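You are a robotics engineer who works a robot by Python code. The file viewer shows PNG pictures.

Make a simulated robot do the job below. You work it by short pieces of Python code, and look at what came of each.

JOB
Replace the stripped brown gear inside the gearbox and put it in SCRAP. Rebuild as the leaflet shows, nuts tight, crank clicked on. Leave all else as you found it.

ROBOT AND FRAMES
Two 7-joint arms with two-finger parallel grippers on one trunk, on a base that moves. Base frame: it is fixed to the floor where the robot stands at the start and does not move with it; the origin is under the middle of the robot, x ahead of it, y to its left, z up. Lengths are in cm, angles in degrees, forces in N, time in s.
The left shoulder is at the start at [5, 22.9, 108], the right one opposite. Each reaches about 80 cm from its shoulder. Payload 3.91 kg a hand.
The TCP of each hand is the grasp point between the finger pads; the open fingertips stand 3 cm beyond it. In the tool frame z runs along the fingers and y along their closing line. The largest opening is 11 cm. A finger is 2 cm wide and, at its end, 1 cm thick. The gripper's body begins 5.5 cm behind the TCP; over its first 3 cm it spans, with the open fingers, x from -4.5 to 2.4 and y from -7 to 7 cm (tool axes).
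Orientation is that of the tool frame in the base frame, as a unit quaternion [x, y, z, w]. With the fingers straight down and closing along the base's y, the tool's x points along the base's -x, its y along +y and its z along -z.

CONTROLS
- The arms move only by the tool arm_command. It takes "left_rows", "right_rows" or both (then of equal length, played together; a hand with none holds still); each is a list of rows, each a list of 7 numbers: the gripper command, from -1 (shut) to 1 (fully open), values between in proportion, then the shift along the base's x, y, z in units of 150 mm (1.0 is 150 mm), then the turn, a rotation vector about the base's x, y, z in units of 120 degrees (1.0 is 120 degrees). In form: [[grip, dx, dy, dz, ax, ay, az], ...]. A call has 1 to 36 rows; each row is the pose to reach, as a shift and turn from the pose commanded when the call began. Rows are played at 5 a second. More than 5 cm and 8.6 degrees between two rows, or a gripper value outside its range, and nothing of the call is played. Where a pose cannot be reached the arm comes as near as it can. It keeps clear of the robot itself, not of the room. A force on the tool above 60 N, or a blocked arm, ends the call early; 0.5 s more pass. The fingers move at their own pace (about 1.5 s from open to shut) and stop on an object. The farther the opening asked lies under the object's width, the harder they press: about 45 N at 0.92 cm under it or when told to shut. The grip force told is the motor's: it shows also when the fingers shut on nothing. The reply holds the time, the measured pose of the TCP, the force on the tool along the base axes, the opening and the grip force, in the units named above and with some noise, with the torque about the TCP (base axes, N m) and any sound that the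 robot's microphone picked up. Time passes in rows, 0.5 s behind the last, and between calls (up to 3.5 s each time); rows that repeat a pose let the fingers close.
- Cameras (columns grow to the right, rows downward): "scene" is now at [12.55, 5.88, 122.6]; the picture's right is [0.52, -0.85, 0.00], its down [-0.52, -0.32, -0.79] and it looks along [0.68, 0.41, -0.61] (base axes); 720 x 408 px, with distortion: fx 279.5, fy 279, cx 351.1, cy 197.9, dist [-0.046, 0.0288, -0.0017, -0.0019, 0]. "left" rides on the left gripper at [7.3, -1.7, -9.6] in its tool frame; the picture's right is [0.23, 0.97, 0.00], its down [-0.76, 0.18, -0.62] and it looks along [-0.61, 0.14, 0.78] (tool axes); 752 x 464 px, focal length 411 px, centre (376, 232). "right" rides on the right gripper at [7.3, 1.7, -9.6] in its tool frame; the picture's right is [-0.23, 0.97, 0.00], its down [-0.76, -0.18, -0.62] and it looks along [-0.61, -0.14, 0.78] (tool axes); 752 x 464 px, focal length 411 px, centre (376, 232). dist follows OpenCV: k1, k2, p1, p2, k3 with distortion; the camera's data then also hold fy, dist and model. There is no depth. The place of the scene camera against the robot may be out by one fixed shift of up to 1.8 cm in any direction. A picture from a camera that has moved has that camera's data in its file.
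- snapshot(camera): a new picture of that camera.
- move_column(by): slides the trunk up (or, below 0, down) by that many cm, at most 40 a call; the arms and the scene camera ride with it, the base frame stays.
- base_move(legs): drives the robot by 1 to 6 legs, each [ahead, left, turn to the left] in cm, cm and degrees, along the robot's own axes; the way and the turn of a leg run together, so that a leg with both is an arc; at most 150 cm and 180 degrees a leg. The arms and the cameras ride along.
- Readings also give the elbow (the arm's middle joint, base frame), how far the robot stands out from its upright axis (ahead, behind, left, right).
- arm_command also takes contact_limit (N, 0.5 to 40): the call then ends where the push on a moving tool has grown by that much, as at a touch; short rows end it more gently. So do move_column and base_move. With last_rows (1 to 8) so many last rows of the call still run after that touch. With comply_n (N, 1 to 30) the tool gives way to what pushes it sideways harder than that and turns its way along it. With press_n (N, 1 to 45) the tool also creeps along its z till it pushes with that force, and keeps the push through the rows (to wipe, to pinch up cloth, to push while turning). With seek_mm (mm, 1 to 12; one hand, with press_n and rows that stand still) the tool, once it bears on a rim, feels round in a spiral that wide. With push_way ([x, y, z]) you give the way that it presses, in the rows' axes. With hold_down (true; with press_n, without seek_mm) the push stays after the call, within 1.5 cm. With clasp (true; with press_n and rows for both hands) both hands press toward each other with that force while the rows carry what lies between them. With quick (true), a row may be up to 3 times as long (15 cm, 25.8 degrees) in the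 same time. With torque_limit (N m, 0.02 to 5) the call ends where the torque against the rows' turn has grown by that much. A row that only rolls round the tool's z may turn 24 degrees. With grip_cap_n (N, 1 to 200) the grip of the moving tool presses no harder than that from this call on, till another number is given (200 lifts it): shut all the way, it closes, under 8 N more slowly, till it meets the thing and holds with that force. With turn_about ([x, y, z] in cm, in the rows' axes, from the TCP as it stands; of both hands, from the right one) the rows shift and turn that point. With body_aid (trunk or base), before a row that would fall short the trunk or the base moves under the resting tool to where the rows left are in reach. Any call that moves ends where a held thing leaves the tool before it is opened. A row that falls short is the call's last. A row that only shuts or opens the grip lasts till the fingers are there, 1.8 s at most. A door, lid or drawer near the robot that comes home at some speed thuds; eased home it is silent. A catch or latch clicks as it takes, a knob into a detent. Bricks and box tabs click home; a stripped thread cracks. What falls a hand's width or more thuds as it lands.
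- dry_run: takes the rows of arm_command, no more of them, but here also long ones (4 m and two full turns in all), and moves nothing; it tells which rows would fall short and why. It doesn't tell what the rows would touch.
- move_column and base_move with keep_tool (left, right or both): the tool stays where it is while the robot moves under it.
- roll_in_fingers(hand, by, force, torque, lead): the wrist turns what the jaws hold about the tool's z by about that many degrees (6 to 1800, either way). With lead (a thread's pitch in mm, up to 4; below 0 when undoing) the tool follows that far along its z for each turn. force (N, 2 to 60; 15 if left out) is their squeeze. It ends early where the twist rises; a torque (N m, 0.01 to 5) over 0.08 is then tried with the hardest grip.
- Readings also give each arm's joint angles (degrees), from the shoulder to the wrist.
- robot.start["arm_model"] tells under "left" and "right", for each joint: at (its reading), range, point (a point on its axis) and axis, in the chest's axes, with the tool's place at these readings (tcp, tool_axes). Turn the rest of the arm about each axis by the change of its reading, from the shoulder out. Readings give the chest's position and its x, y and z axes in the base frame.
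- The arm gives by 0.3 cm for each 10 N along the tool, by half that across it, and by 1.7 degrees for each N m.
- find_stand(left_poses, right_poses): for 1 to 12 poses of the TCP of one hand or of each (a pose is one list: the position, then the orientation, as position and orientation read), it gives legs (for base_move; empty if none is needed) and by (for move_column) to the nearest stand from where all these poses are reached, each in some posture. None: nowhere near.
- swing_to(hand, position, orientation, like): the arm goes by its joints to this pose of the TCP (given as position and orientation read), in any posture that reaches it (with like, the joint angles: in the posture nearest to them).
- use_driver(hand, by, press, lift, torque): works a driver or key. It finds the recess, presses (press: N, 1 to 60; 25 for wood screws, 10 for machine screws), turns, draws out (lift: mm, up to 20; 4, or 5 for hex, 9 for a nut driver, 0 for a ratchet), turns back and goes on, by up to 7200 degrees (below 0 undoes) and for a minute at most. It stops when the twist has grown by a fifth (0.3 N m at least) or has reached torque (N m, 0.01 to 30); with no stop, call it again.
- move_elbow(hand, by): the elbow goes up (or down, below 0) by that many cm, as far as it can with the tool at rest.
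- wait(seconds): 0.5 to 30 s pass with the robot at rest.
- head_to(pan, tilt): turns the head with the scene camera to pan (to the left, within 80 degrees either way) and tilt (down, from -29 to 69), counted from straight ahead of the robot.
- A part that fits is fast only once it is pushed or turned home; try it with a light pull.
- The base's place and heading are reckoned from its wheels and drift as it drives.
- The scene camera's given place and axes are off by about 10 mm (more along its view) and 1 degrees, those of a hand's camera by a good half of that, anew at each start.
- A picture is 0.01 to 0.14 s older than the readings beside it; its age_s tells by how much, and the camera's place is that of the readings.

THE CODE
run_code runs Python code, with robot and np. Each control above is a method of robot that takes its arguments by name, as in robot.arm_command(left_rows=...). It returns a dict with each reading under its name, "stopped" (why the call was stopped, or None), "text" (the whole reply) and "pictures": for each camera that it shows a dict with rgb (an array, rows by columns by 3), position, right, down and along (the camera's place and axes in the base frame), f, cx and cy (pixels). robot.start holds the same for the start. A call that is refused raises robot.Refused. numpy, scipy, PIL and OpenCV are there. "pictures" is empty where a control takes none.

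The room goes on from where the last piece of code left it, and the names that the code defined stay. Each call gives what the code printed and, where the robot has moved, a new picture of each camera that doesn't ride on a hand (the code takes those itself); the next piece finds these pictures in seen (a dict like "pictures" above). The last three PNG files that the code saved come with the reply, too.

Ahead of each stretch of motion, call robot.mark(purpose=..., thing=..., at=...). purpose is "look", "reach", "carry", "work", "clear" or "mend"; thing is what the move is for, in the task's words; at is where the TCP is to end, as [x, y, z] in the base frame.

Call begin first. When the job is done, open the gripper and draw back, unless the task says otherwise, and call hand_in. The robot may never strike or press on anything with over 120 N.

Request:
begin()

```text
The code runs in /workdir/runs/start0.
time_s: 0.0
left_position: [32.92, 49.03, 109.08]
left_orientation: [-0.001, 1.0, 0.0, 0.001]
left_wrist_force: [0.3, 0.4, -1.1]
left_torque: [0.02, 0.02, 0.02]
left_width: 10.98
left_grasp_force: 0.0
left_joint angles: [14.0, 119.6, -3.3, 97.7, 120.2, -97.2, 5.2]
left_elbow: [3.26, 50.09, 123.23]
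right_position: [41.54, 4.0, 102.87]
right_orientation: [0.0, 1.0, -0.001, 0.0]
right_wrist_force: [0.2, 0.5, 0.6]
right_torque: [0.01, 0.0, -0.02]
right_width: 10.98
right_grasp_force: 0.1
right_joint angles: [99.0, 6.1, -75.5, 85.9, -81.8, 105.8, -97.8]
right_elbow: [35.7, -24.42, 113.2]
trunk travel left (down, up): [-30.0, 20.3]
robot x, y, heading: [-0.02, -0.22, 0.1]
stands out: [46.0, 29.5, 56.2, 30.3]
chest position: [0.06, -0.08, 108.11]
chest axes: [[1.0, 0.0, 0.0], [0.0, 1.0, 0.0], [0.0, 0.0, 1.0]]
head pan, tilt: [31.4, 37.6]
at 0 s; pictures: scene
```

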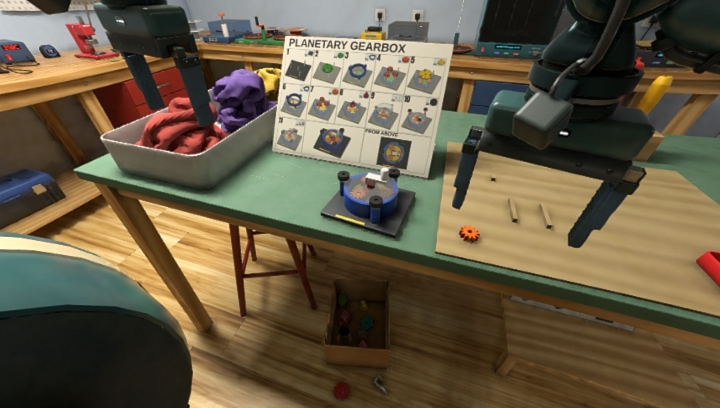

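```python
import os, json
from PIL import Image
print(robot.start.keys())
for k,v in robot.start.items():
    if k not in('pictures',): print(k, v)
def save(p,name,scale=1,box=None):
    im=Image.fromarray(p['rgb'])
    if box: im=im.crop(box)
    if scale!=1: im=im.resize((int(im.width*scale),int(im.height*scale)),Image.LANCZOS)
    im.save(name)
S={}
for c in ['scene','left','right']:
    r=robot.snapshot(camera=c)
    S[c]=r['pictures'][c]
    print({k:v for k,v in S[c].items() if k!='rgb'})
save(S['scene'],'a.png',2); save(S['left'],'b.png');save(S['right'],'c.png')
```

```text
dict_keys(['stopped', 'text', 'time_s', 'left_position', 'left_orientation', 'left_wrist_force', 'left_torque', 'left_width', 'left_grasp_force', 'left_joint angles', 'left_elbow', 'right_position', 'right_orientation', 'right_wrist_force', 'right_torque', 'right_width', 'right_grasp_force', 'right_joint angles', 'right_elbow', 'trunk travel left (down, up)', 'robot x, y, heading', 'stands out', 'chest position', 'chest axes', 'head pan, tilt', 'pictures', 'arm_model'])
stopped None
text time_s: 0.0
left_position: [32.92, 49.03, 109.08]
left_orientation: [-0.001, 1.0, 0.0, 0.001]
left_wrist_force: [0.3, 0.4, -1.1]
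left_torque: [0.02, 0.02, 0.02]
left_width: 10.98
left_grasp_force: 0.0
left_joint angles: [14.0, 119.6, -3.3, 97.7, 120.2, -97.2, 5.2]
left_elbow: [3.26, 50.09, 123.23]
right_position: [41.54, 4.0, 102.87]
right_orientation: [0.0, 1.0, -0.001, 0.0]
right_wrist_force: [0.2, 0.5, 0.6]
right_torque: [0.01, 0.0, -0.02]
right_width: 10.98
right_grasp_force: 0.1
right_joint angles: [99.0, 6.1, -75.5, 85.9, -81.8, 105.8, -97.8]
right_elbow: [35.7, -24.42, 113.2]
trunk travel left (down, up): [-30.0, 20.3]
robot x, y, heading: [-0.02, -0.22, 0.1]
stands out: [46.0, 29.5, 56.2, 30.3]
chest position: [0.06, -0.08, 108.11]
chest axes: [[1.0, 0.0, 0.0], [0.0, 1.0, 0.0], [0.0, 0.0, 1.0]]
head pan, tilt: [31.4, 37.6]
time_s 0.0
left_position [32.92, 49.03, 109.08]
left_orientation [-0.001, 1.0, 0.0, 0.001]
left_wrist_force [0.3, 0.4, -1.1]
left_torque [0.02, 0.02, 0.02]
left_width 10.98
left_grasp_force 0.0
left_joint angles [14.0, 119.6, -3.3, 97.7, 120.2, -97.2, 5.2]
left_elbow [3.26, 50.09, 123.23]
right_position [41.54, 4.0, 102.87]
right_orientation [0.0, 1.0, -0.001, 0.0]
right_wrist_force [0.2, 0.5, 0.6]
right_torque [0.01, 0.0, -0.02]
right_width 10.98
right_grasp_force 0.1
right_joint angles [99.0, 6.1, -75.5, 85.9, -81.8, 105.8, -97.8]
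right_elbow [35.7, -24.42, 113.2]
trunk travel left (down, up) [-30.0, 20.3]
robot x, y, heading [-0.02, -0.22, 0.1]
stands out [46.0, 29.5, 56.2, 30.3]
chest position [0.06, -0.08, 108.11]
chest axes [[1.0, 0.0, 0.0], [0.0, 1.0, 0.0], [0.0, 0.0, 1.0]]
head pan, tilt [31.4, 37.6]
arm_model {'left': {'at': [13.96, 119.6, -3.31, 97.66, 120.25, -97.18, 5.18], 'range': [[-66.0, 170.0], [-23.0, 147.0], [-147.0, 147.0], [2.0, 144.0], [-164.0, 164.0], [-115.0, 115.0], [-172.0, 172.0]], 'point': [[5.0, 16.46, 0.0], [5.0, 22.9, 0.0], [3.89, 30.99, 4.46], [3.27, 49.91, 15.24], [12.78, 50.8, 17.46], [32.93, 49.02, 20.04], [32.94, 49.02, 14.54]], 'axis': [[0.0, -1.0, 0.0], [0.9704, 0.0, 0.2413], [0.1192, -0.8695, -0.4793], [0.1535, 0.4931, -0.8563], [-0.9881, 0.0876, -0.1266], [-0.0882, -0.9961, -0.0011], [-0.0018, -0.001, 1.0]], 'slides': [False, False, False, False, False, False, False], 'tcp': [32.97, 49.03, 1.04], 'tool_axes': [[-1.0, -0.0021, -0.0018], [-0.0021, 1.0, 0.001], [0.0018, 0.001, -1.0]]}, 'right': {'at': [98.99, 6.06, -75.52, 85.94, -81.85, 105.85, -97.83], 'range': [[-66.0, 170.0], [-23.0, 147.0], [-147.0, 147.0], [2.0, 144.0], [-164.0, 164.0], [-115.0, 115.0], [-172.0, 172.0]], 'point': [[5.0, -16.46, 0.0], [5.0, -22.9, 0.0], [14.13, -23.88, 1.45], [35.57, -24.25, 5.34], [38.78, -15.45, 8.24], [41.46, 3.99, 13.82], [41.46, 3.99, 8.32]], 'axis': [[0.0, -1.0, 0.0], [0.1563, 0.0, -0.9877], [0.9822, -0.1056, 0.1554], [-0.1774, -0.2487, 0.9522], [0.1313, 0.9529, 0.2734], [-0.9906, 0.1365, 0.0], [0.0, 0.0003, -1.0]], 'slides': [False, False, False, False, False, False, False], 'tcp': [41.46, 4.0, -5.18], 'tool_axes': [[-1.0, 0.0004, 0.0], [0.0004, 1.0, 0.0003], [0.0, 0.0003, -1.0]]}}
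{'position': array([ 12.55,   5.88, 122.6 ]), 'right': array([ 0.5215, -0.8532,  0.    ]), 'down': array([-0.5202, -0.318 , -0.7927]), 'along': array([ 0.6763,  0.4134, -0.6097]), 'f': 279.5, 'cx': 351.1, 'cy': 197.9, 'fy': 279.0, 'dist': array([-0.046 ,  0.0288, -0.0017, -0.0019,  0.    ]), 'model': 'radial', 'age_s': 0.036}
{'position': array([ 25.75,  47.45, 118.51]), 'right': array([-0.2315,  0.9729,  0.0025]), 'down': array([0.7591, 0.179 , 0.6258]), 'along': array([ 0.6084,  0.1468, -0.78  ]), 'f': 410.6, 'cx': 376.0, 'cy': 232.0, 'age_s': 0.024}
{'position': array([ 34.26,   5.68, 112.43]), 'right': array([2.283e-01, 9.736e-01, 3.000e-04]), 'down': array([ 0.7617, -0.1788,  0.6228]), 'along': array([ 0.6063, -0.142 , -0.7825]), 'f': 410.6, 'cx': 376.0, 'cy': 232.0, 'age_s': 0.022}
at 0 s; pictures: a.png, b.png, c.png
```

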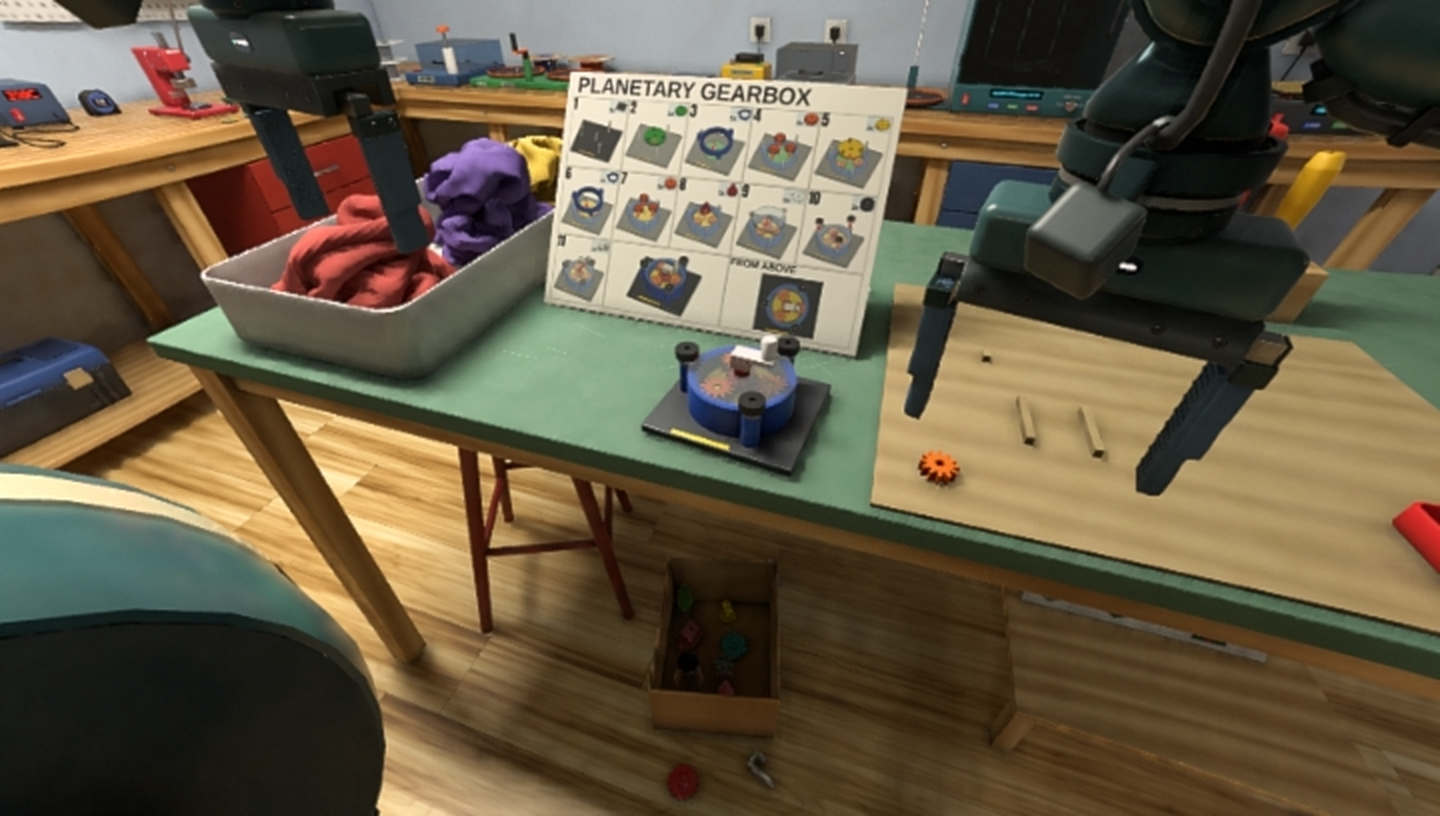

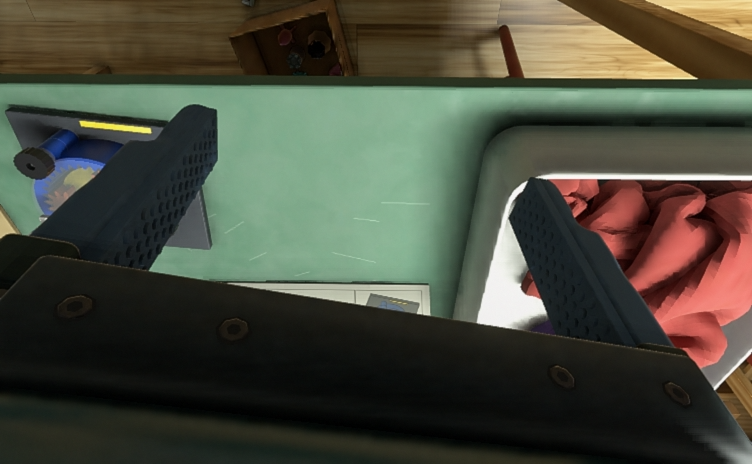

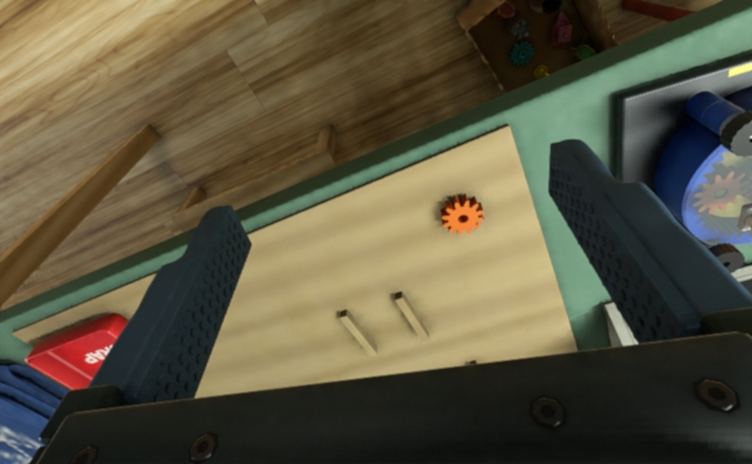

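```python
import cv2
def multi(c,n=6):
    ps=[robot.snapshot(camera=c)['pictures'][c] for i in range(n)]
    p=dict(ps[-1]); p['rgb']=np.mean([q['rgb'].astype(float) for q in ps],0).round().astype(np.uint8)
    return p
S0=multi('scene',10)
save(S0,'a.png',7,(265,30,465,190)); save(S0,'b.png',9,(310,150,430,250))
print(robot.snapshot(camera='scene')['time_s'])
```

```text
Traceback (most recent call last):
  File "code2", line 8, in <module>
    print(robot.snapshot(camera='scene')['time_s'])
          ~~~~~~~~~~~~~~~~~~~~~~~~~~~~~~^^^^^^^^^^
KeyError: 'time_s'
at 0 s; pictures: a.png, b.png
```

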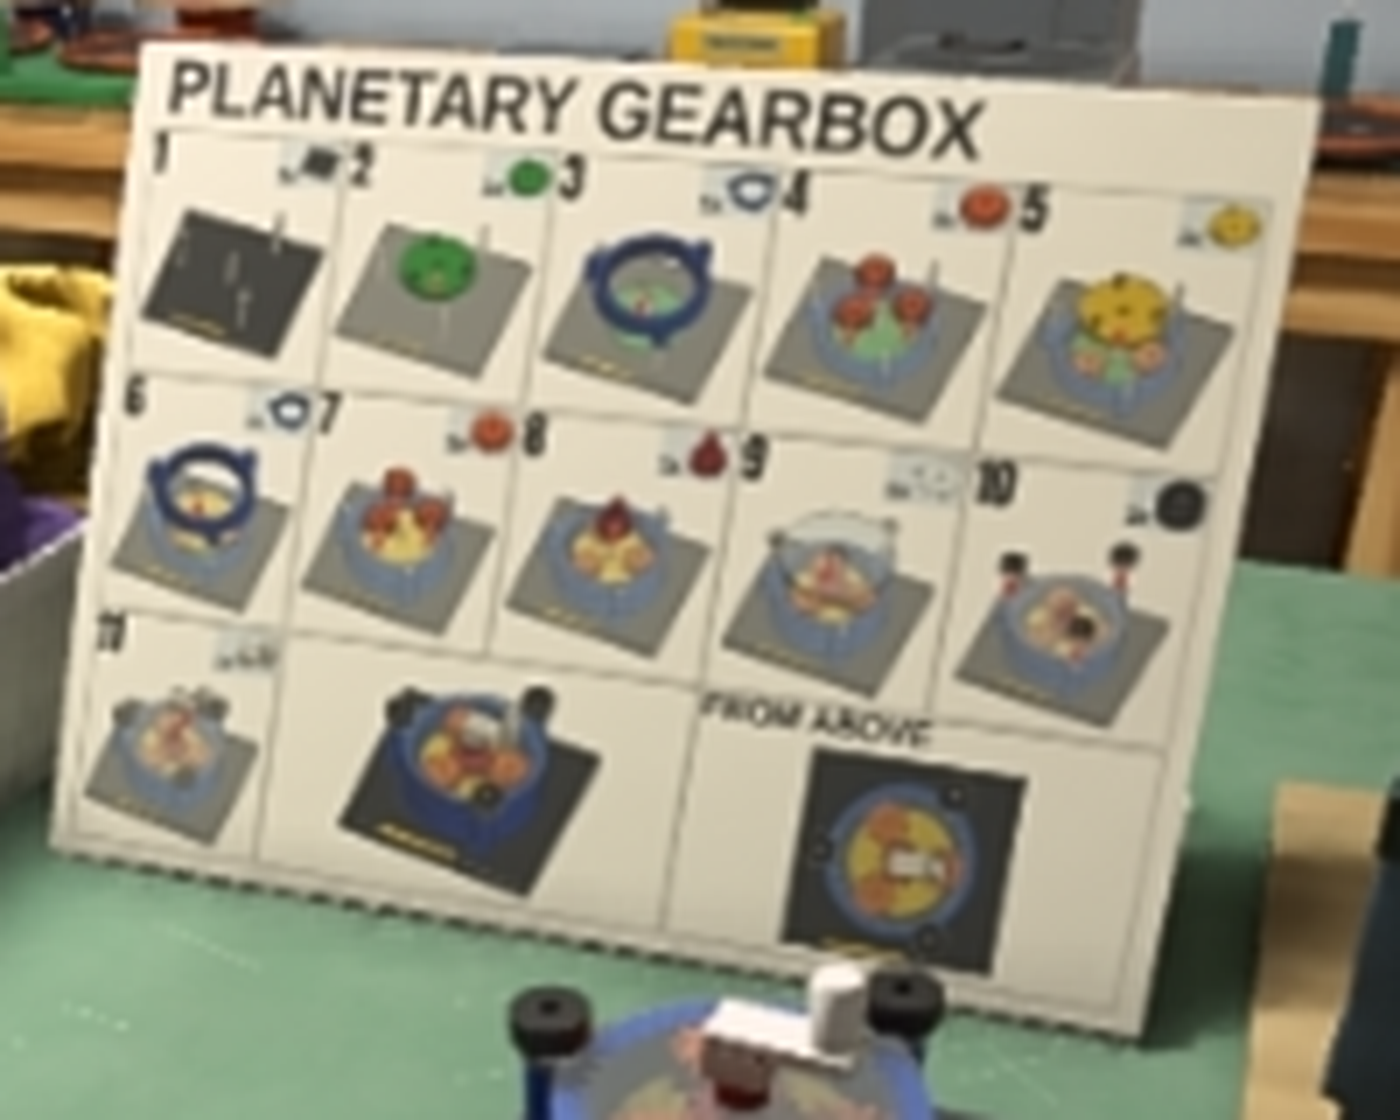

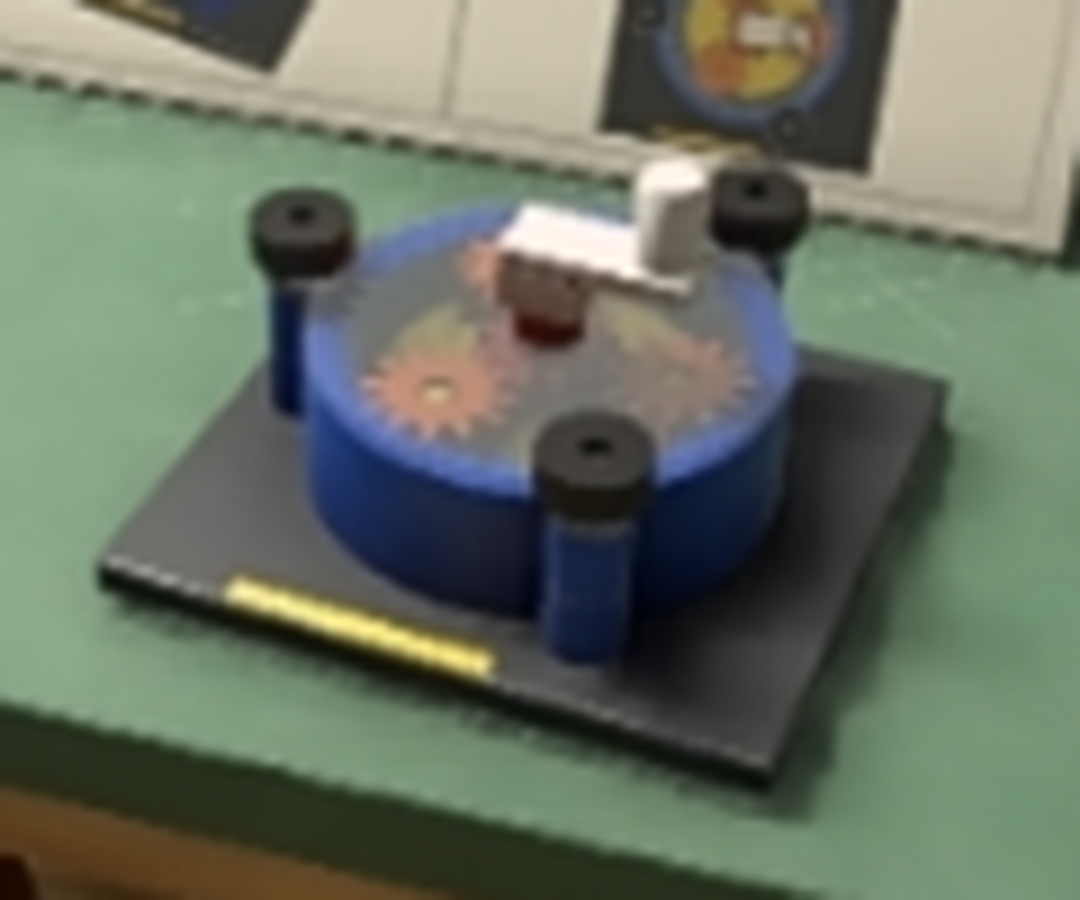

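```python
from scipy.spatial.transform import Rotation as R
def ray(p,u,v):
    if 'dist' in p:
        K=np.array([[p['f'],0,p['cx']],[0,p.get('fy',p['f']),p['cy']],[0,0,1]])
        x,y=cv2.undistortPoints(np.array([[[u,v]]],float),K,np.array(p['dist'])).ravel()
    else: x,y=(u-p['cx'])/p['f'],(v-p['cy'])/p['f']
    d=p['along']+x*p['right']+y*p['down']
    return np.array(p['position'],float),d/np.linalg.norm(d)
def onz(p,u,v,z):
    o,d=ray(p,u,v); return o+d*(z-o[2])/d[2]
def tri(*obs):
    A=np.zeros((3,3));b=np.zeros(3);rs=[ray(*o) for o in obs]
    for o,d in rs:
        M=np.eye(3)-np.outer(d,d);A+=M;b+=M@o
    X=np.linalg.solve(A,b)
    return X.round(2),[round(float(np.linalg.norm(np.cross(X-o,d))),2) for o,d in rs]
def proj(p,X):
    X=np.atleast_2d(np.array(X,float))-p['position']
    c=np.stack([X@p['right'],X@p['down'],X@p['along']],1)
    if 'dist' in p:
        K=np.array([[p['f'],0,p['cx']],[0,p.get('fy',p['f']),p['cy']],[0,0,1]])
        return cv2.projectPoints(c,np.zeros(3),np.zeros(3),K,np.array(p['dist']))[0].reshape(-1,2)
    return np.stack([p['cx']+p['f']*c[:,0]/c[:,2],p['cy']+p['f']*c[:,1]/c[:,2]],1)
L0=multi('left');R0=multi('right')
print('gear',tri((S0,469.5,231.5),(R0,463,218)))
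print('mat corner',tri((S0,436,251.5),(R0,510,125)))
print('plate corner',tri((S0,395.5,235),(R0,617,95),(L0,6,111)))
print('nut',tri((S0,376,199.5),(L0,32,164)))
save(L0,'a.png',5,(0,80,230,270));save(R0,'b.png',5,(570,40,752,300));save(R0,'c.png',5,(320,170,540,380))
```

```text
gear (array([51.77,  6.98, 89.73]), [0.7, 0.7])
mat corner (array([46.56, 10.74, 87.73]), [0.76, 0.76])
plate corner (array([47.91, 18.96, 84.49]), [1.26, 0.47, 1.16])
nut (array([49.37, 23.71, 89.58]), [1.25, 1.25])
at 0 s; pictures: a.png, b.png, c.png
```

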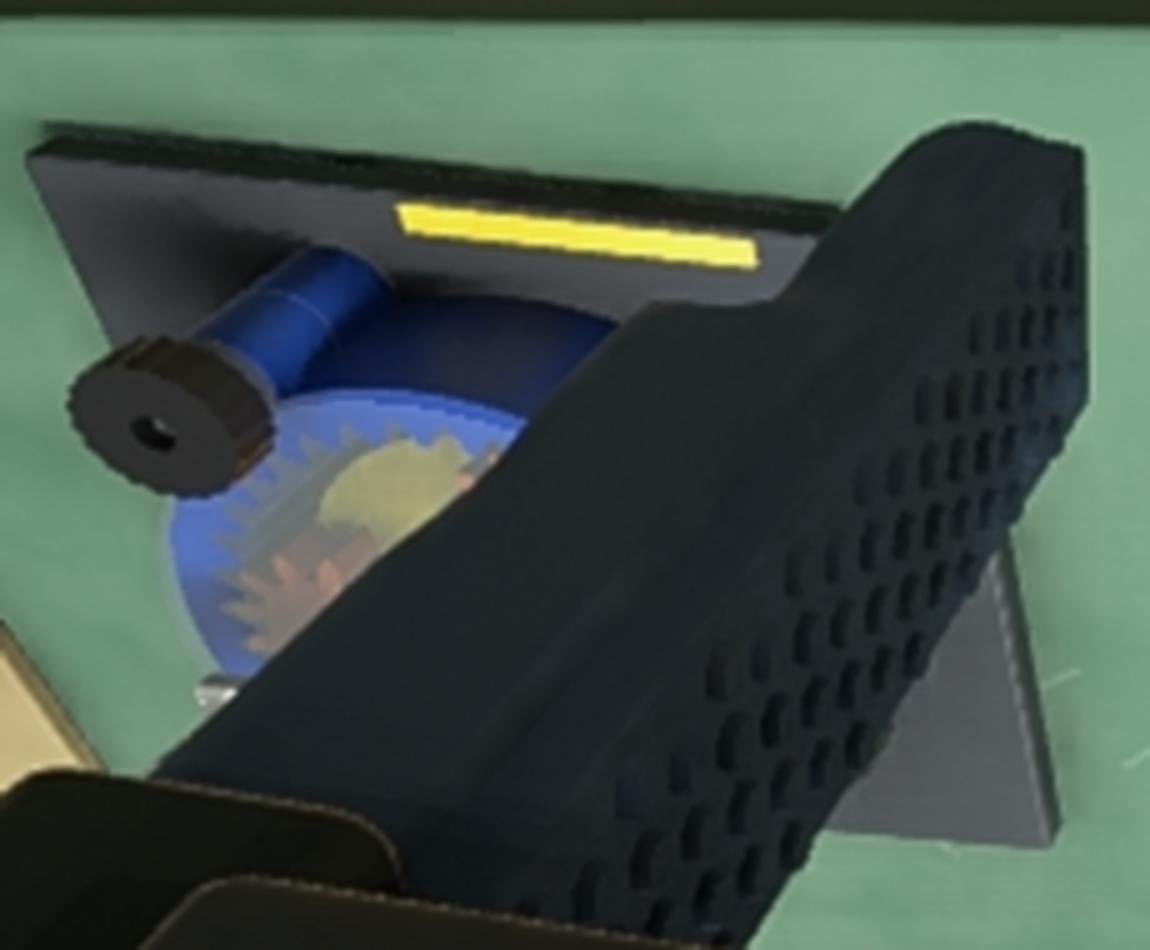

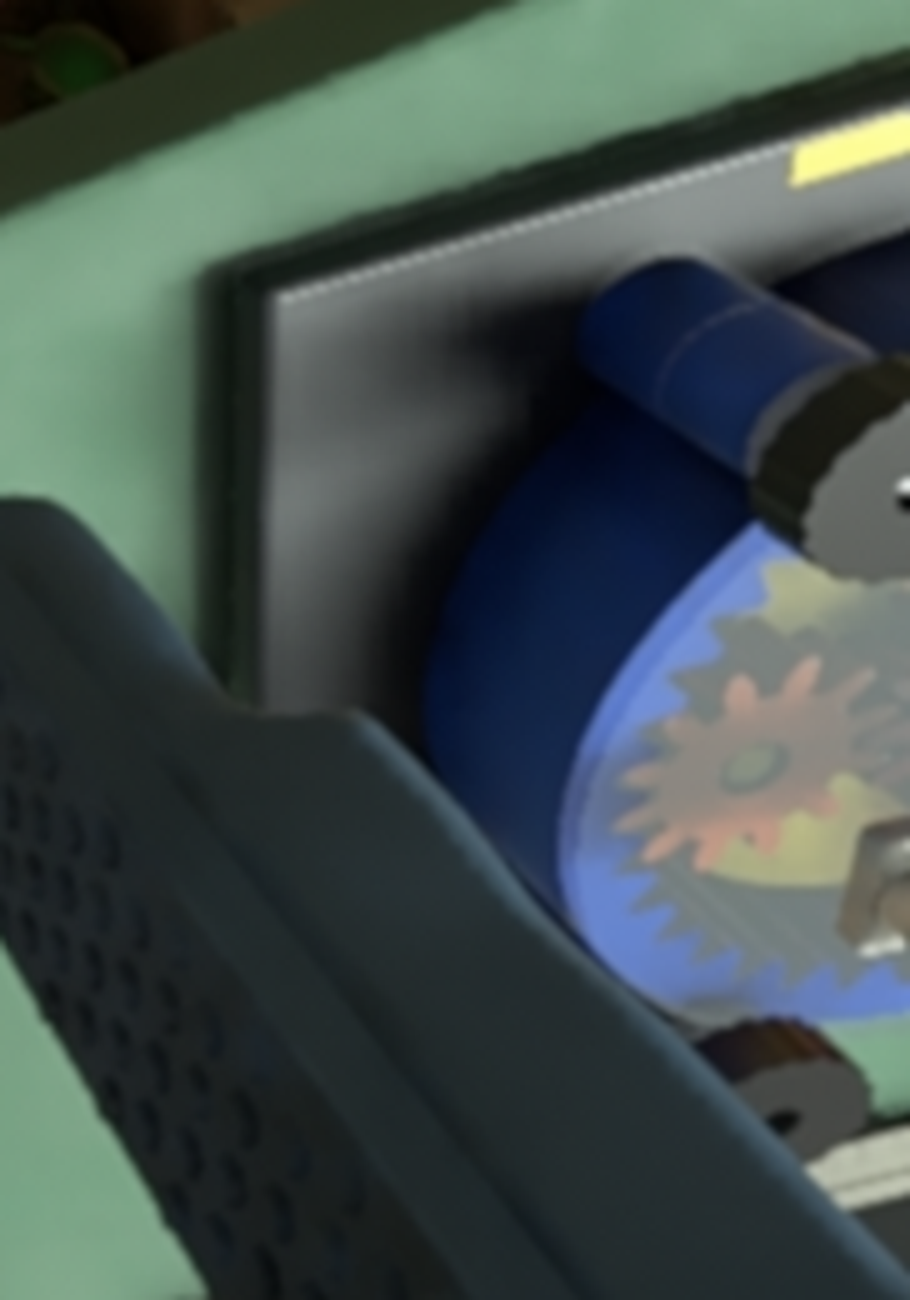

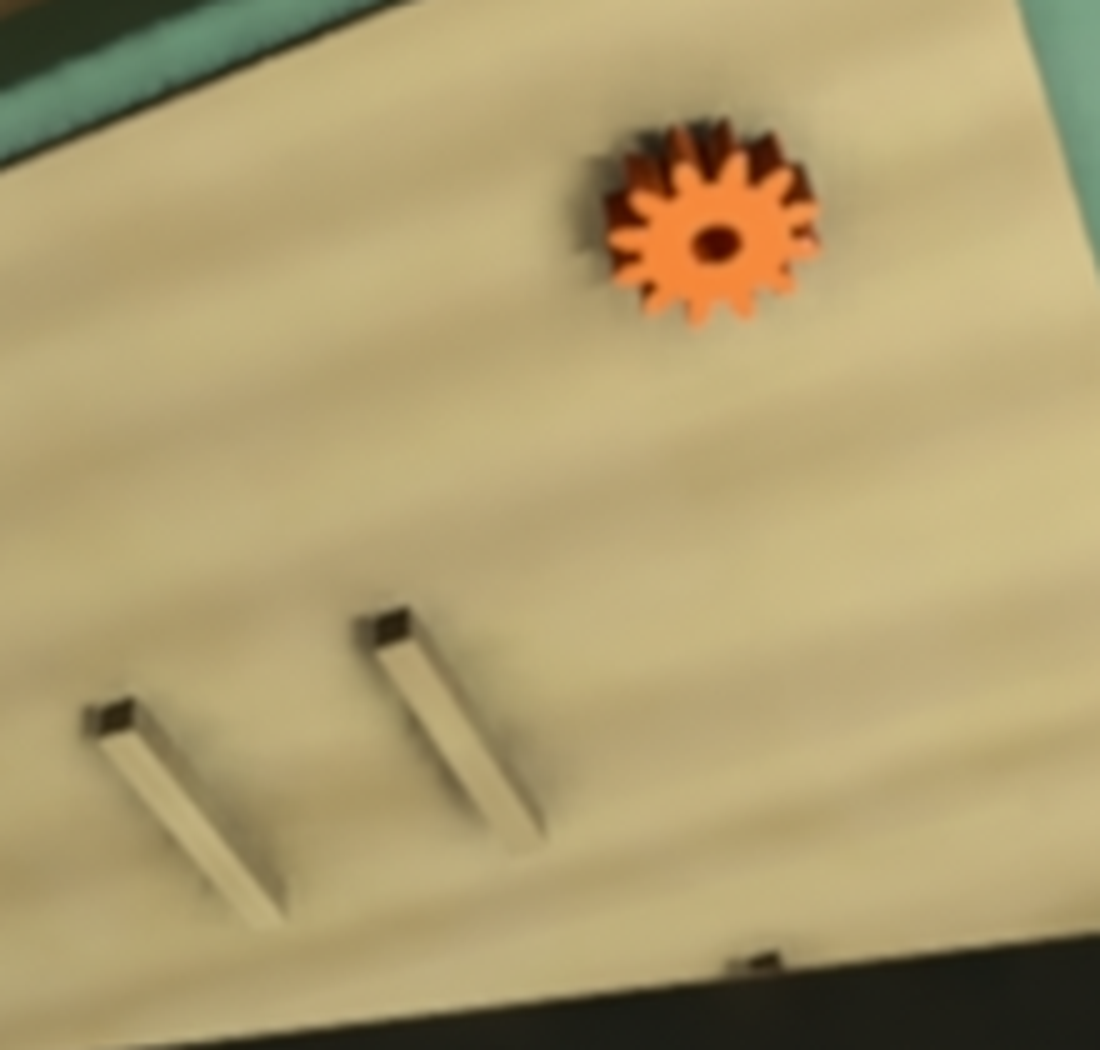

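```python
robot.mark(purpose='look',thing='SCRAP tray and mat',at=[41.5,4,102.9])
r=robot.head_to(pan=-12,tilt=42)
S1=multi('scene',6)
print({k:v for k,v in S1.items() if k!='rgb'})
save(S1,'a.png',2)
for nm,uv in dict(tabcorner=(75,171),edge=(435,266),edge2=(715,328),matc=(436,251.5),matfar=(448,142),pc1=(321,213),pc2=(395.5,235),pc3=(415,192),leafL=(272,151),leafR=(428,178),gear=(469.5,233),r1=(514,221),r2=(549,227),blk=(493,180),scrap=(698,261)).items():
    print(nm,onz(S0,*uv,85).round(1))
```

```text
{'position': array([ 13.51,  -2.25, 121.74]), 'right': array([-0.208 , -0.9781,  0.    ]), 'down': array([-0.6551,  0.1393, -0.7426]), 'along': array([ 0.7263, -0.1545, -0.6697]), 'f': 279.5, 'cx': 351.1, 'cy': 197.9, 'fy': 279.0, 'dist': array([-0.046 ,  0.0288, -0.0017, -0.0019,  0.    ]), 'model': 'radial', 'age_s': 0.044}
tabcorner [27.  97.2 85. ]
edge [45.5  9.5 85. ]
edge2 [ 55.2 -26.3  85. ]
matc [48.8 10.3 85. ]
matfar [93.1 20.9 85. ]
pc1 [46.7 34.  85. ]
pc2 [48.8 18.2 85. ]
pc3 [63.7 20.1 85. ]
leafL [61.2 61.9 85. ]
leafR [70.9 19.5 85. ]
gear [56.6  6.3 85. ]
r1 [64.8 -0.7 85. ]
r2 [66.5 -7.  85. ]
blk [78.4  5.5 85. ]
scrap [ 69.9 -28.6  85. ]
at 2 s; pictures: scene, a.png
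```

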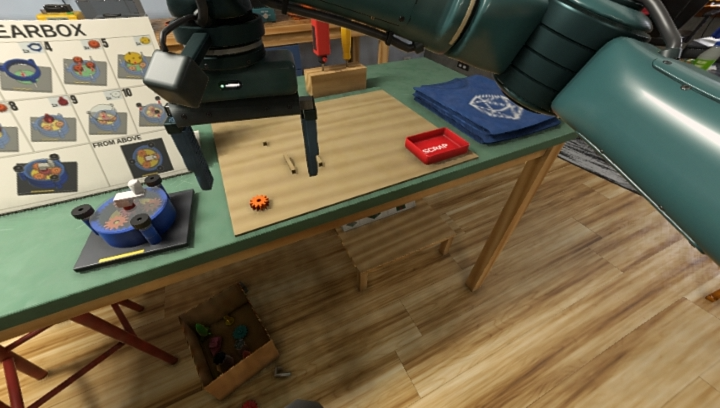

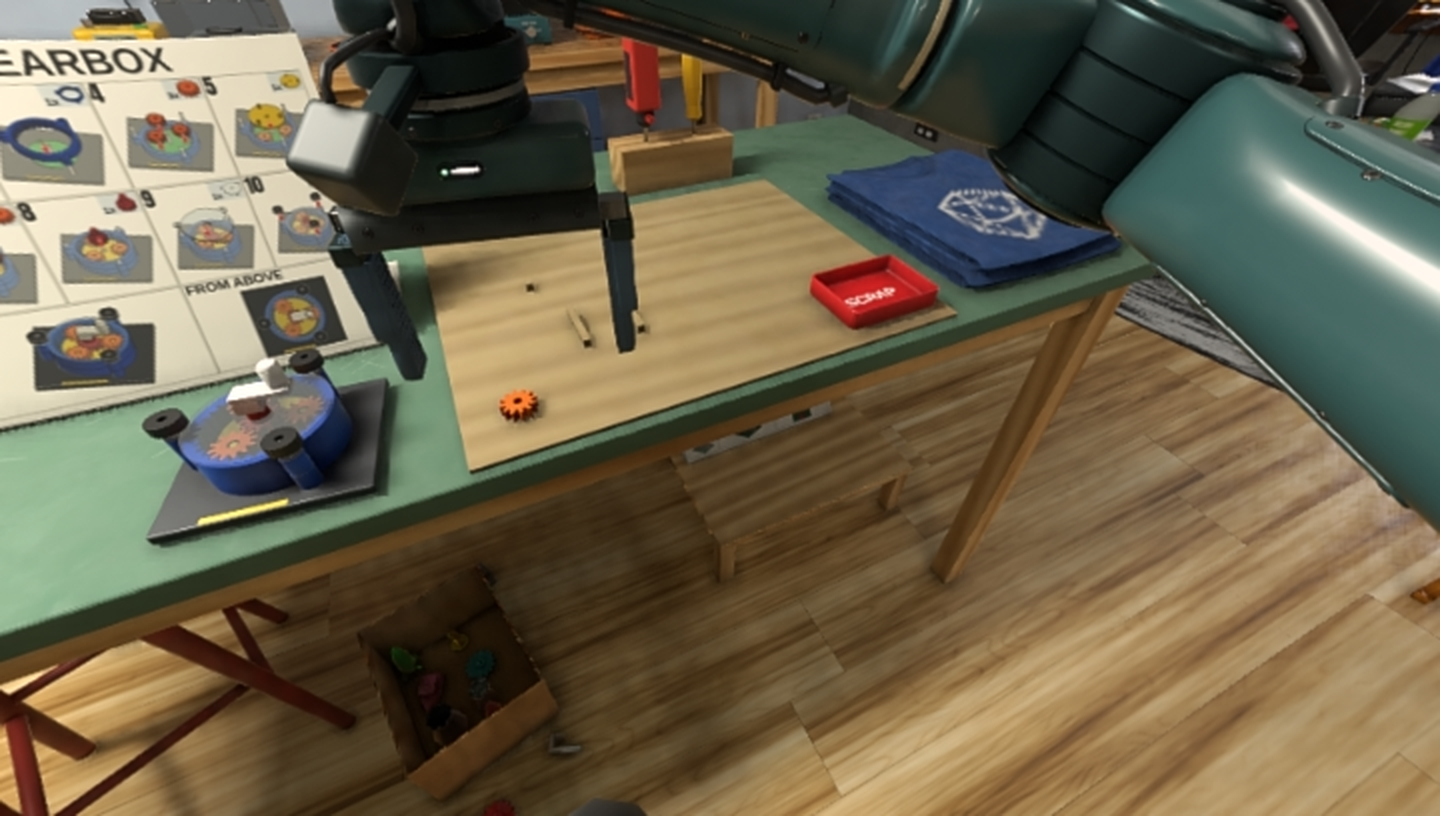

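```python
from scipy.optimize import least_squares
def pert(p,x,frame=None):
    # x: 3 shift (cam axes), 3 rot deg (cam axes)
    q=dict(p); M=np.stack([p['right'],p['down'],p['along']],1)
    M2=M@R.from_rotvec(np.radians(x[3:6])).as_matrix()
    q['position']=p['position']+M@x[:3]; q['right'],q['down'],q['along']=M2.T
    return q
obs={'gear':[('S0',469.5,231.3),('S1',259.2,200.5),('R0',463.2,218.6)],
'matc':[('S0',435.7,251.5),('S1',235,234.5),('R0',510,124.5)],
'pc2':[('S0',395.5,234.5),('S1',189,244),('R0',625,99),('L0',5.5,111)],
'pc1':[('S0',321,212.5),('S1',74,269)],
'nutA':[('S0',376.1,199.6),('S1',140,218.5),('L0',30.6,166.5)],
'y1':[('S0',364.5,224.5),('S1',144,253),('L0',79.5,121),('R0',728.5,70.5)],
'y2':[('S0',335,216.5),('S1',99.5,263),('L0',151,127)],
'r1':[('S0',514.5,219),('S1',293.5,171),('R0',398.3,293)],
'nutC':[('S0',394,171.2),('S1',153,178),('R0',726.5,264)],
}
cams=dict(S0=S0,S1=S1,L0=L0,R0=R0); idx=dict(S0=0,S1=0,L0=1,R0=2)
names=list(obs)
X0=np.array([tri(*[(cams[c],u,v) for c,u,v in obs[n]])[0] for n in names])
def res(x):
    c=x[:18].reshape(3,6);X=x[18:].reshape(-1,3);o=[]
    P={k:pert(v,c[idx[k]]) for k,v in cams.items()}
    for n,Xi in zip(names,X):
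        for k,u,v in obs[n]: o+=list((proj(P[k],Xi)[0]-[u-.5,v-.5])/0.7)
    o+=list(c[0]/[1,1,1.2,.7,.7,.7])+list(c[1]/.4)+list(c[2]/.4)
    g=dict(zip(names,X))
    o+=[(g['pc2'][2]-g[k][2])/.1 for k in('pc1','y1','y2')]+[(g['nutA'][2]-g['nutC'][2])/.1]
    return np.array(o)
s=least_squares(res,np.r_[np.zeros(18),X0.ravel()]);print(s.cost,s.x[:18].reshape(3,6).round(2))
for n,X in zip(names,s.x[18:].reshape(-1,3)):print(n,X.round(2))
cS=s.x[:6].copy();S0c=pert(S0,cS);S1c=pert(S1,cS)
for nm,uv in dict(red=(341,390),metal=(380,384),box1=(327,366),box2=(387,367),stool=(243,315)).items(): print(nm,onz(S0c,*uv,0).round(1))
print('wheel',onz(S1c,305,400,15))
zt=s.x[18:].reshape(-1,3)[1,2]-.2
for nm,uv in dict(tabcorner=(75,171),edge2=(715,315),leafL=(272,151),leafR=(428,178),matfar=(448,142),blk=(493,180)).items(): print(nm,onz(S0c,*uv,zt).round(1))
for nm,uv in dict(matR=(478,157),matRf=(383,90),s1=(426,163),s2=(469,150),edge=(0,331),edge2=(577,133)).items(): print(nm,onz(S1c,*uv,zt).round(1))
print('leaf top',tri((S0c,453.5,44),(S1c,148,16.5)))
```

```text
16.8709175883056 [[-1.29  0.85  1.09 -0.21  0.21  0.03]
 [ 0.09  0.55 -0.25 -0.25 -0.17 -0.23]
 [-0.53 -0.47  0.09  0.04 -0.23 -0.54]]
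gear [54.41  7.44 85.59]
matc [47.66 11.5  84.52]
pc2 [47.59 19.17 84.4 ]
pc1 [45.77 34.7  84.4 ]
nutA [48.89 24.15 89.87]
y1 [47.01 25.4  84.47]
y2 [46.15 31.5  84.43]
r1 [60.58  0.87 86.75]
nutC [59.37 25.32 89.88]
red [42.4 29.6  0. ]
metal [51.8 17.9  0. ]
box1 [46.6 39.   0. ]
box2 [58.7 18.2  0. ]
stool [44.2 84.8  0. ]
wheel [37.53175735  8.41941848 15.        ]
tabcorner [26.5 95.9 84.3]
edge2 [ 56.4 -25.5  84.3]
leafL [59.7 61.5 84.3]
leafR [69.2 20.2 84.3]
matfar [90.8 21.4 84.3]
blk [76.5  6.5 84.3]
matR [ 60.4 -41.3  84.3]
matRf [103.6 -31.5  84.3]
s1 [ 60.7 -28.3  84.3]
s2 [ 63.6 -40.7  84.3]
edge [37.6 38.3 84.3]
edge2 [ 65.2 -73.7  84.3]
leaf top (array([ 82.89,  23.55, 110.71]), [0.2, 0.2])
at 2 s; pictures: none, as the robot has not moved
```

```python
robot.mark(purpose='look',thing='floor ahead of the base',at=[41.5,4,102.9])
r=robot.head_to(pan=18,tilt=66)
S2=multi('scene',4); S2c=pert(S2,cS)
save(S2,'a.png',2)
```

```text
at 3 s; pictures: scene, a.png
```

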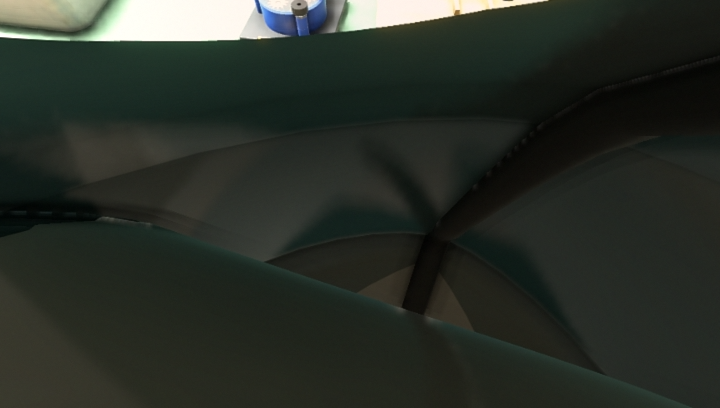

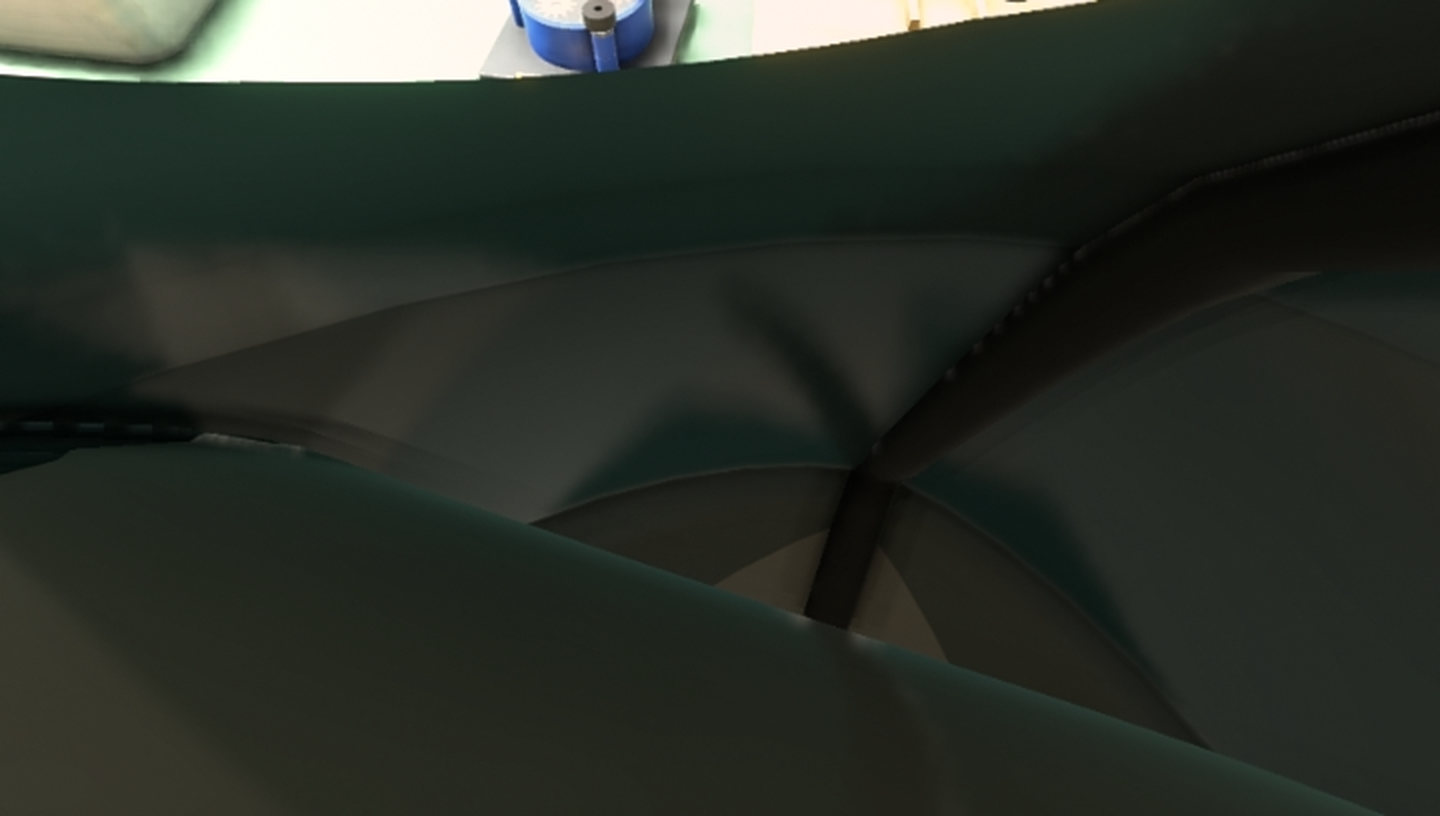

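```python
print(proj(S0c,[[40.9,9.9,0],[37.5,8.4,15],[39,9,8]]))
for u in (300,350,400,450,500,600): print(u,onz(S0c,u,407,0).round(1))
for u in (250,300,350,400,450,500,600): print(u,onz(S1c,u,407,0).round(1))
save(S1,'a.png',6,(190,320,390,408)); save(S0,'b.png',5,(290,300,530,408))
print(r['stands out'])
```

```text
[[386.31106037 427.7325242 ]
 [390.00254392 429.68214466]
 [388.31936272 429.19868083]]
300 [30.1 39.4  0. ]
350 [39.5 23.8  0. ]
400 [48.9  8.2  0. ]
450 [58.3 -7.4  0. ]
500 [ 67.7 -23.    0. ]
600 [ 86.9 -53.6   0. ]
250 [42.9 29.   0. ]
300 [39.2 11.7  0. ]
350 [35.4 -5.6  0. ]
400 [ 31.6 -23.    0. ]
450 [ 27.8 -40.3  -0. ]
500 [ 24.  -57.8   0. ]
600 [ 17.  -92.3   0. ]
[46.0, 29.5, 56.2, 30.3]
at 3 s; pictures: a.png, b.png
```

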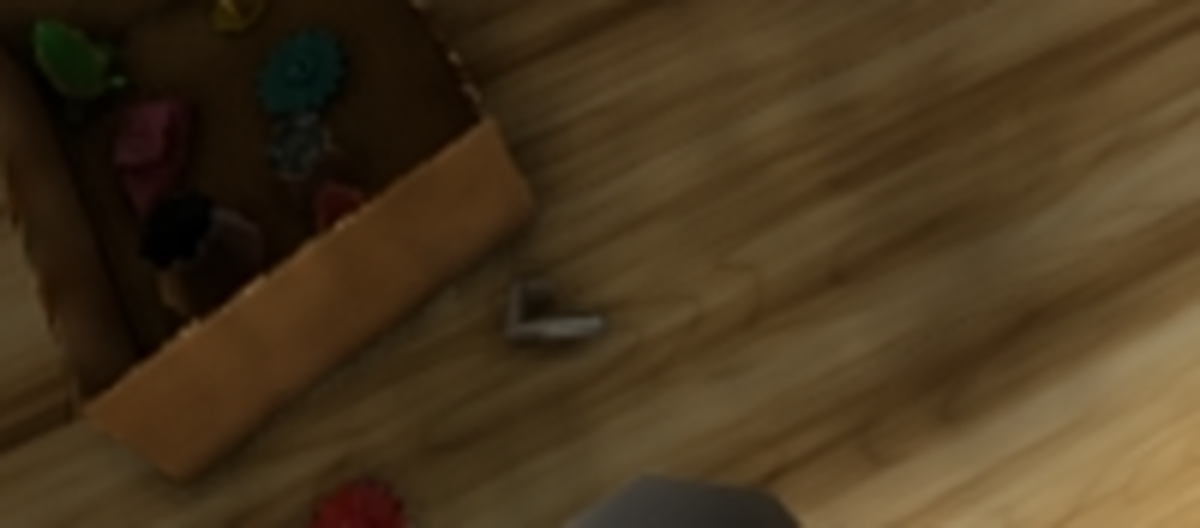

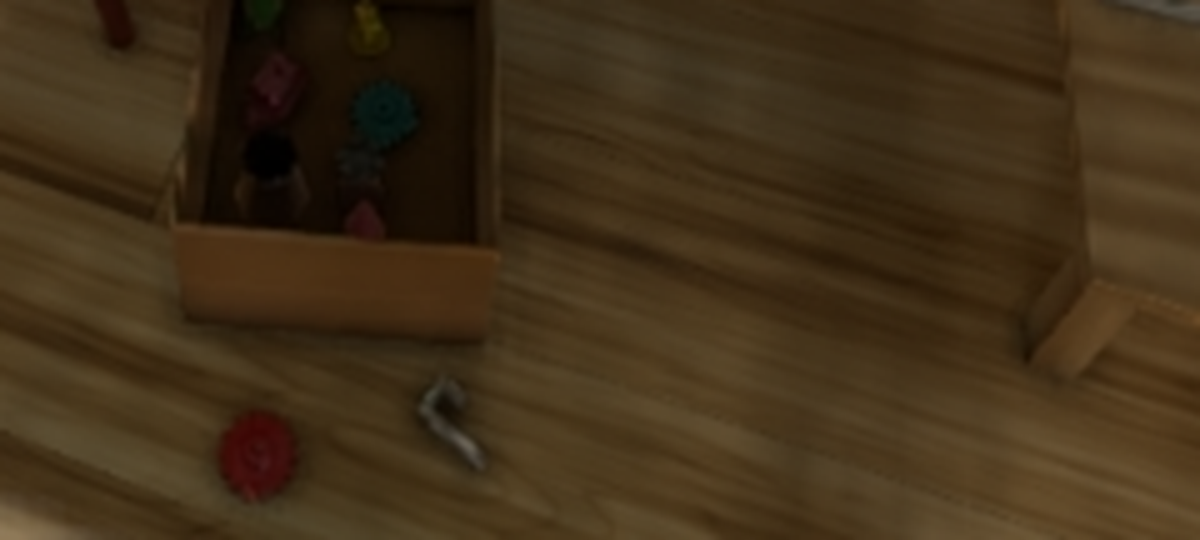

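```python
robot.mark(purpose='look',thing='gearbox and mat',at=[41.5,4,102.9])
r=robot.head_to(pan=0,tilt=44)
S3=multi('scene',4); S3c=pert(S3,cS)
print(S3['position'])
print(proj(S3c,[onz(S1c,302,400,z) for z in (0,30,100,110,115)]))
```

```text
[ 1.3520e+01 -1.0000e-02  1.2138e+02]
[[324.55393836 375.66390618]
 [326.6000539  375.27444895]
 [354.85334849 369.85195674]
 [390.09285037 362.95251559]
 [456.85436023 349.4591298 ]]
at 4 s; pictures: scene
```

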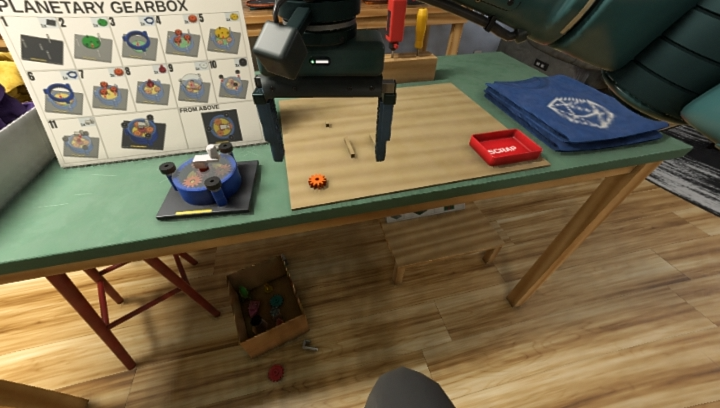

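```python
robot.mark(purpose='reach',thing='gearbox',at=[47.2,28.9,102.9])
r=robot.base_move(legs=[[8.5,14.8,13.4]])
print(r['text'])
R1=multi('right');r1=r
save(R1,'a.png',2)
```

```text
time_s: 6.3
left_position: [27.84, 70.56, 109.07]
left_orientation: [-0.115, 0.993, 0.0, 0.0]
left_wrist_force: [0.7, -0.2, 0.0]
left_torque: [0.0, 0.0, -0.02]
left_width: 10.98
left_grasp_force: 0.0
left_joint angles: [14.0, 119.6, -3.3, 97.7, 120.2, -97.2, 5.2]
left_elbow: [-1.15, 64.56, 123.29]
right_position: [46.29, 28.62, 102.86]
right_orientation: [-0.114, 0.994, 0.0, 0.001]
right_wrist_force: [0.4, 0.4, -0.9]
right_torque: [-0.03, 0.02, 0.0]
right_width: 10.98
right_grasp_force: 0.2
right_joint angles: [99.0, 6.1, -75.5, 85.9, -81.8, 105.8, -97.8]
right_elbow: [47.12, -0.36, 113.23]
trunk travel left (down, up): [-30.0, 20.3]
robot x, y, heading: [7.03, 15.02, 13.0]
stands out: [46.0, 29.5, 56.2, 30.2]
chest position: [6.87, 15.29, 108.04]
chest axes: [[0.9741, 0.2263, -0.0001], [-0.2263, 0.9741, -0.0003], [0.0001, 0.0003, 1.0]]
head pan, tilt: [0.0, 44.0]
at 6 s; pictures: scene, a.png
```

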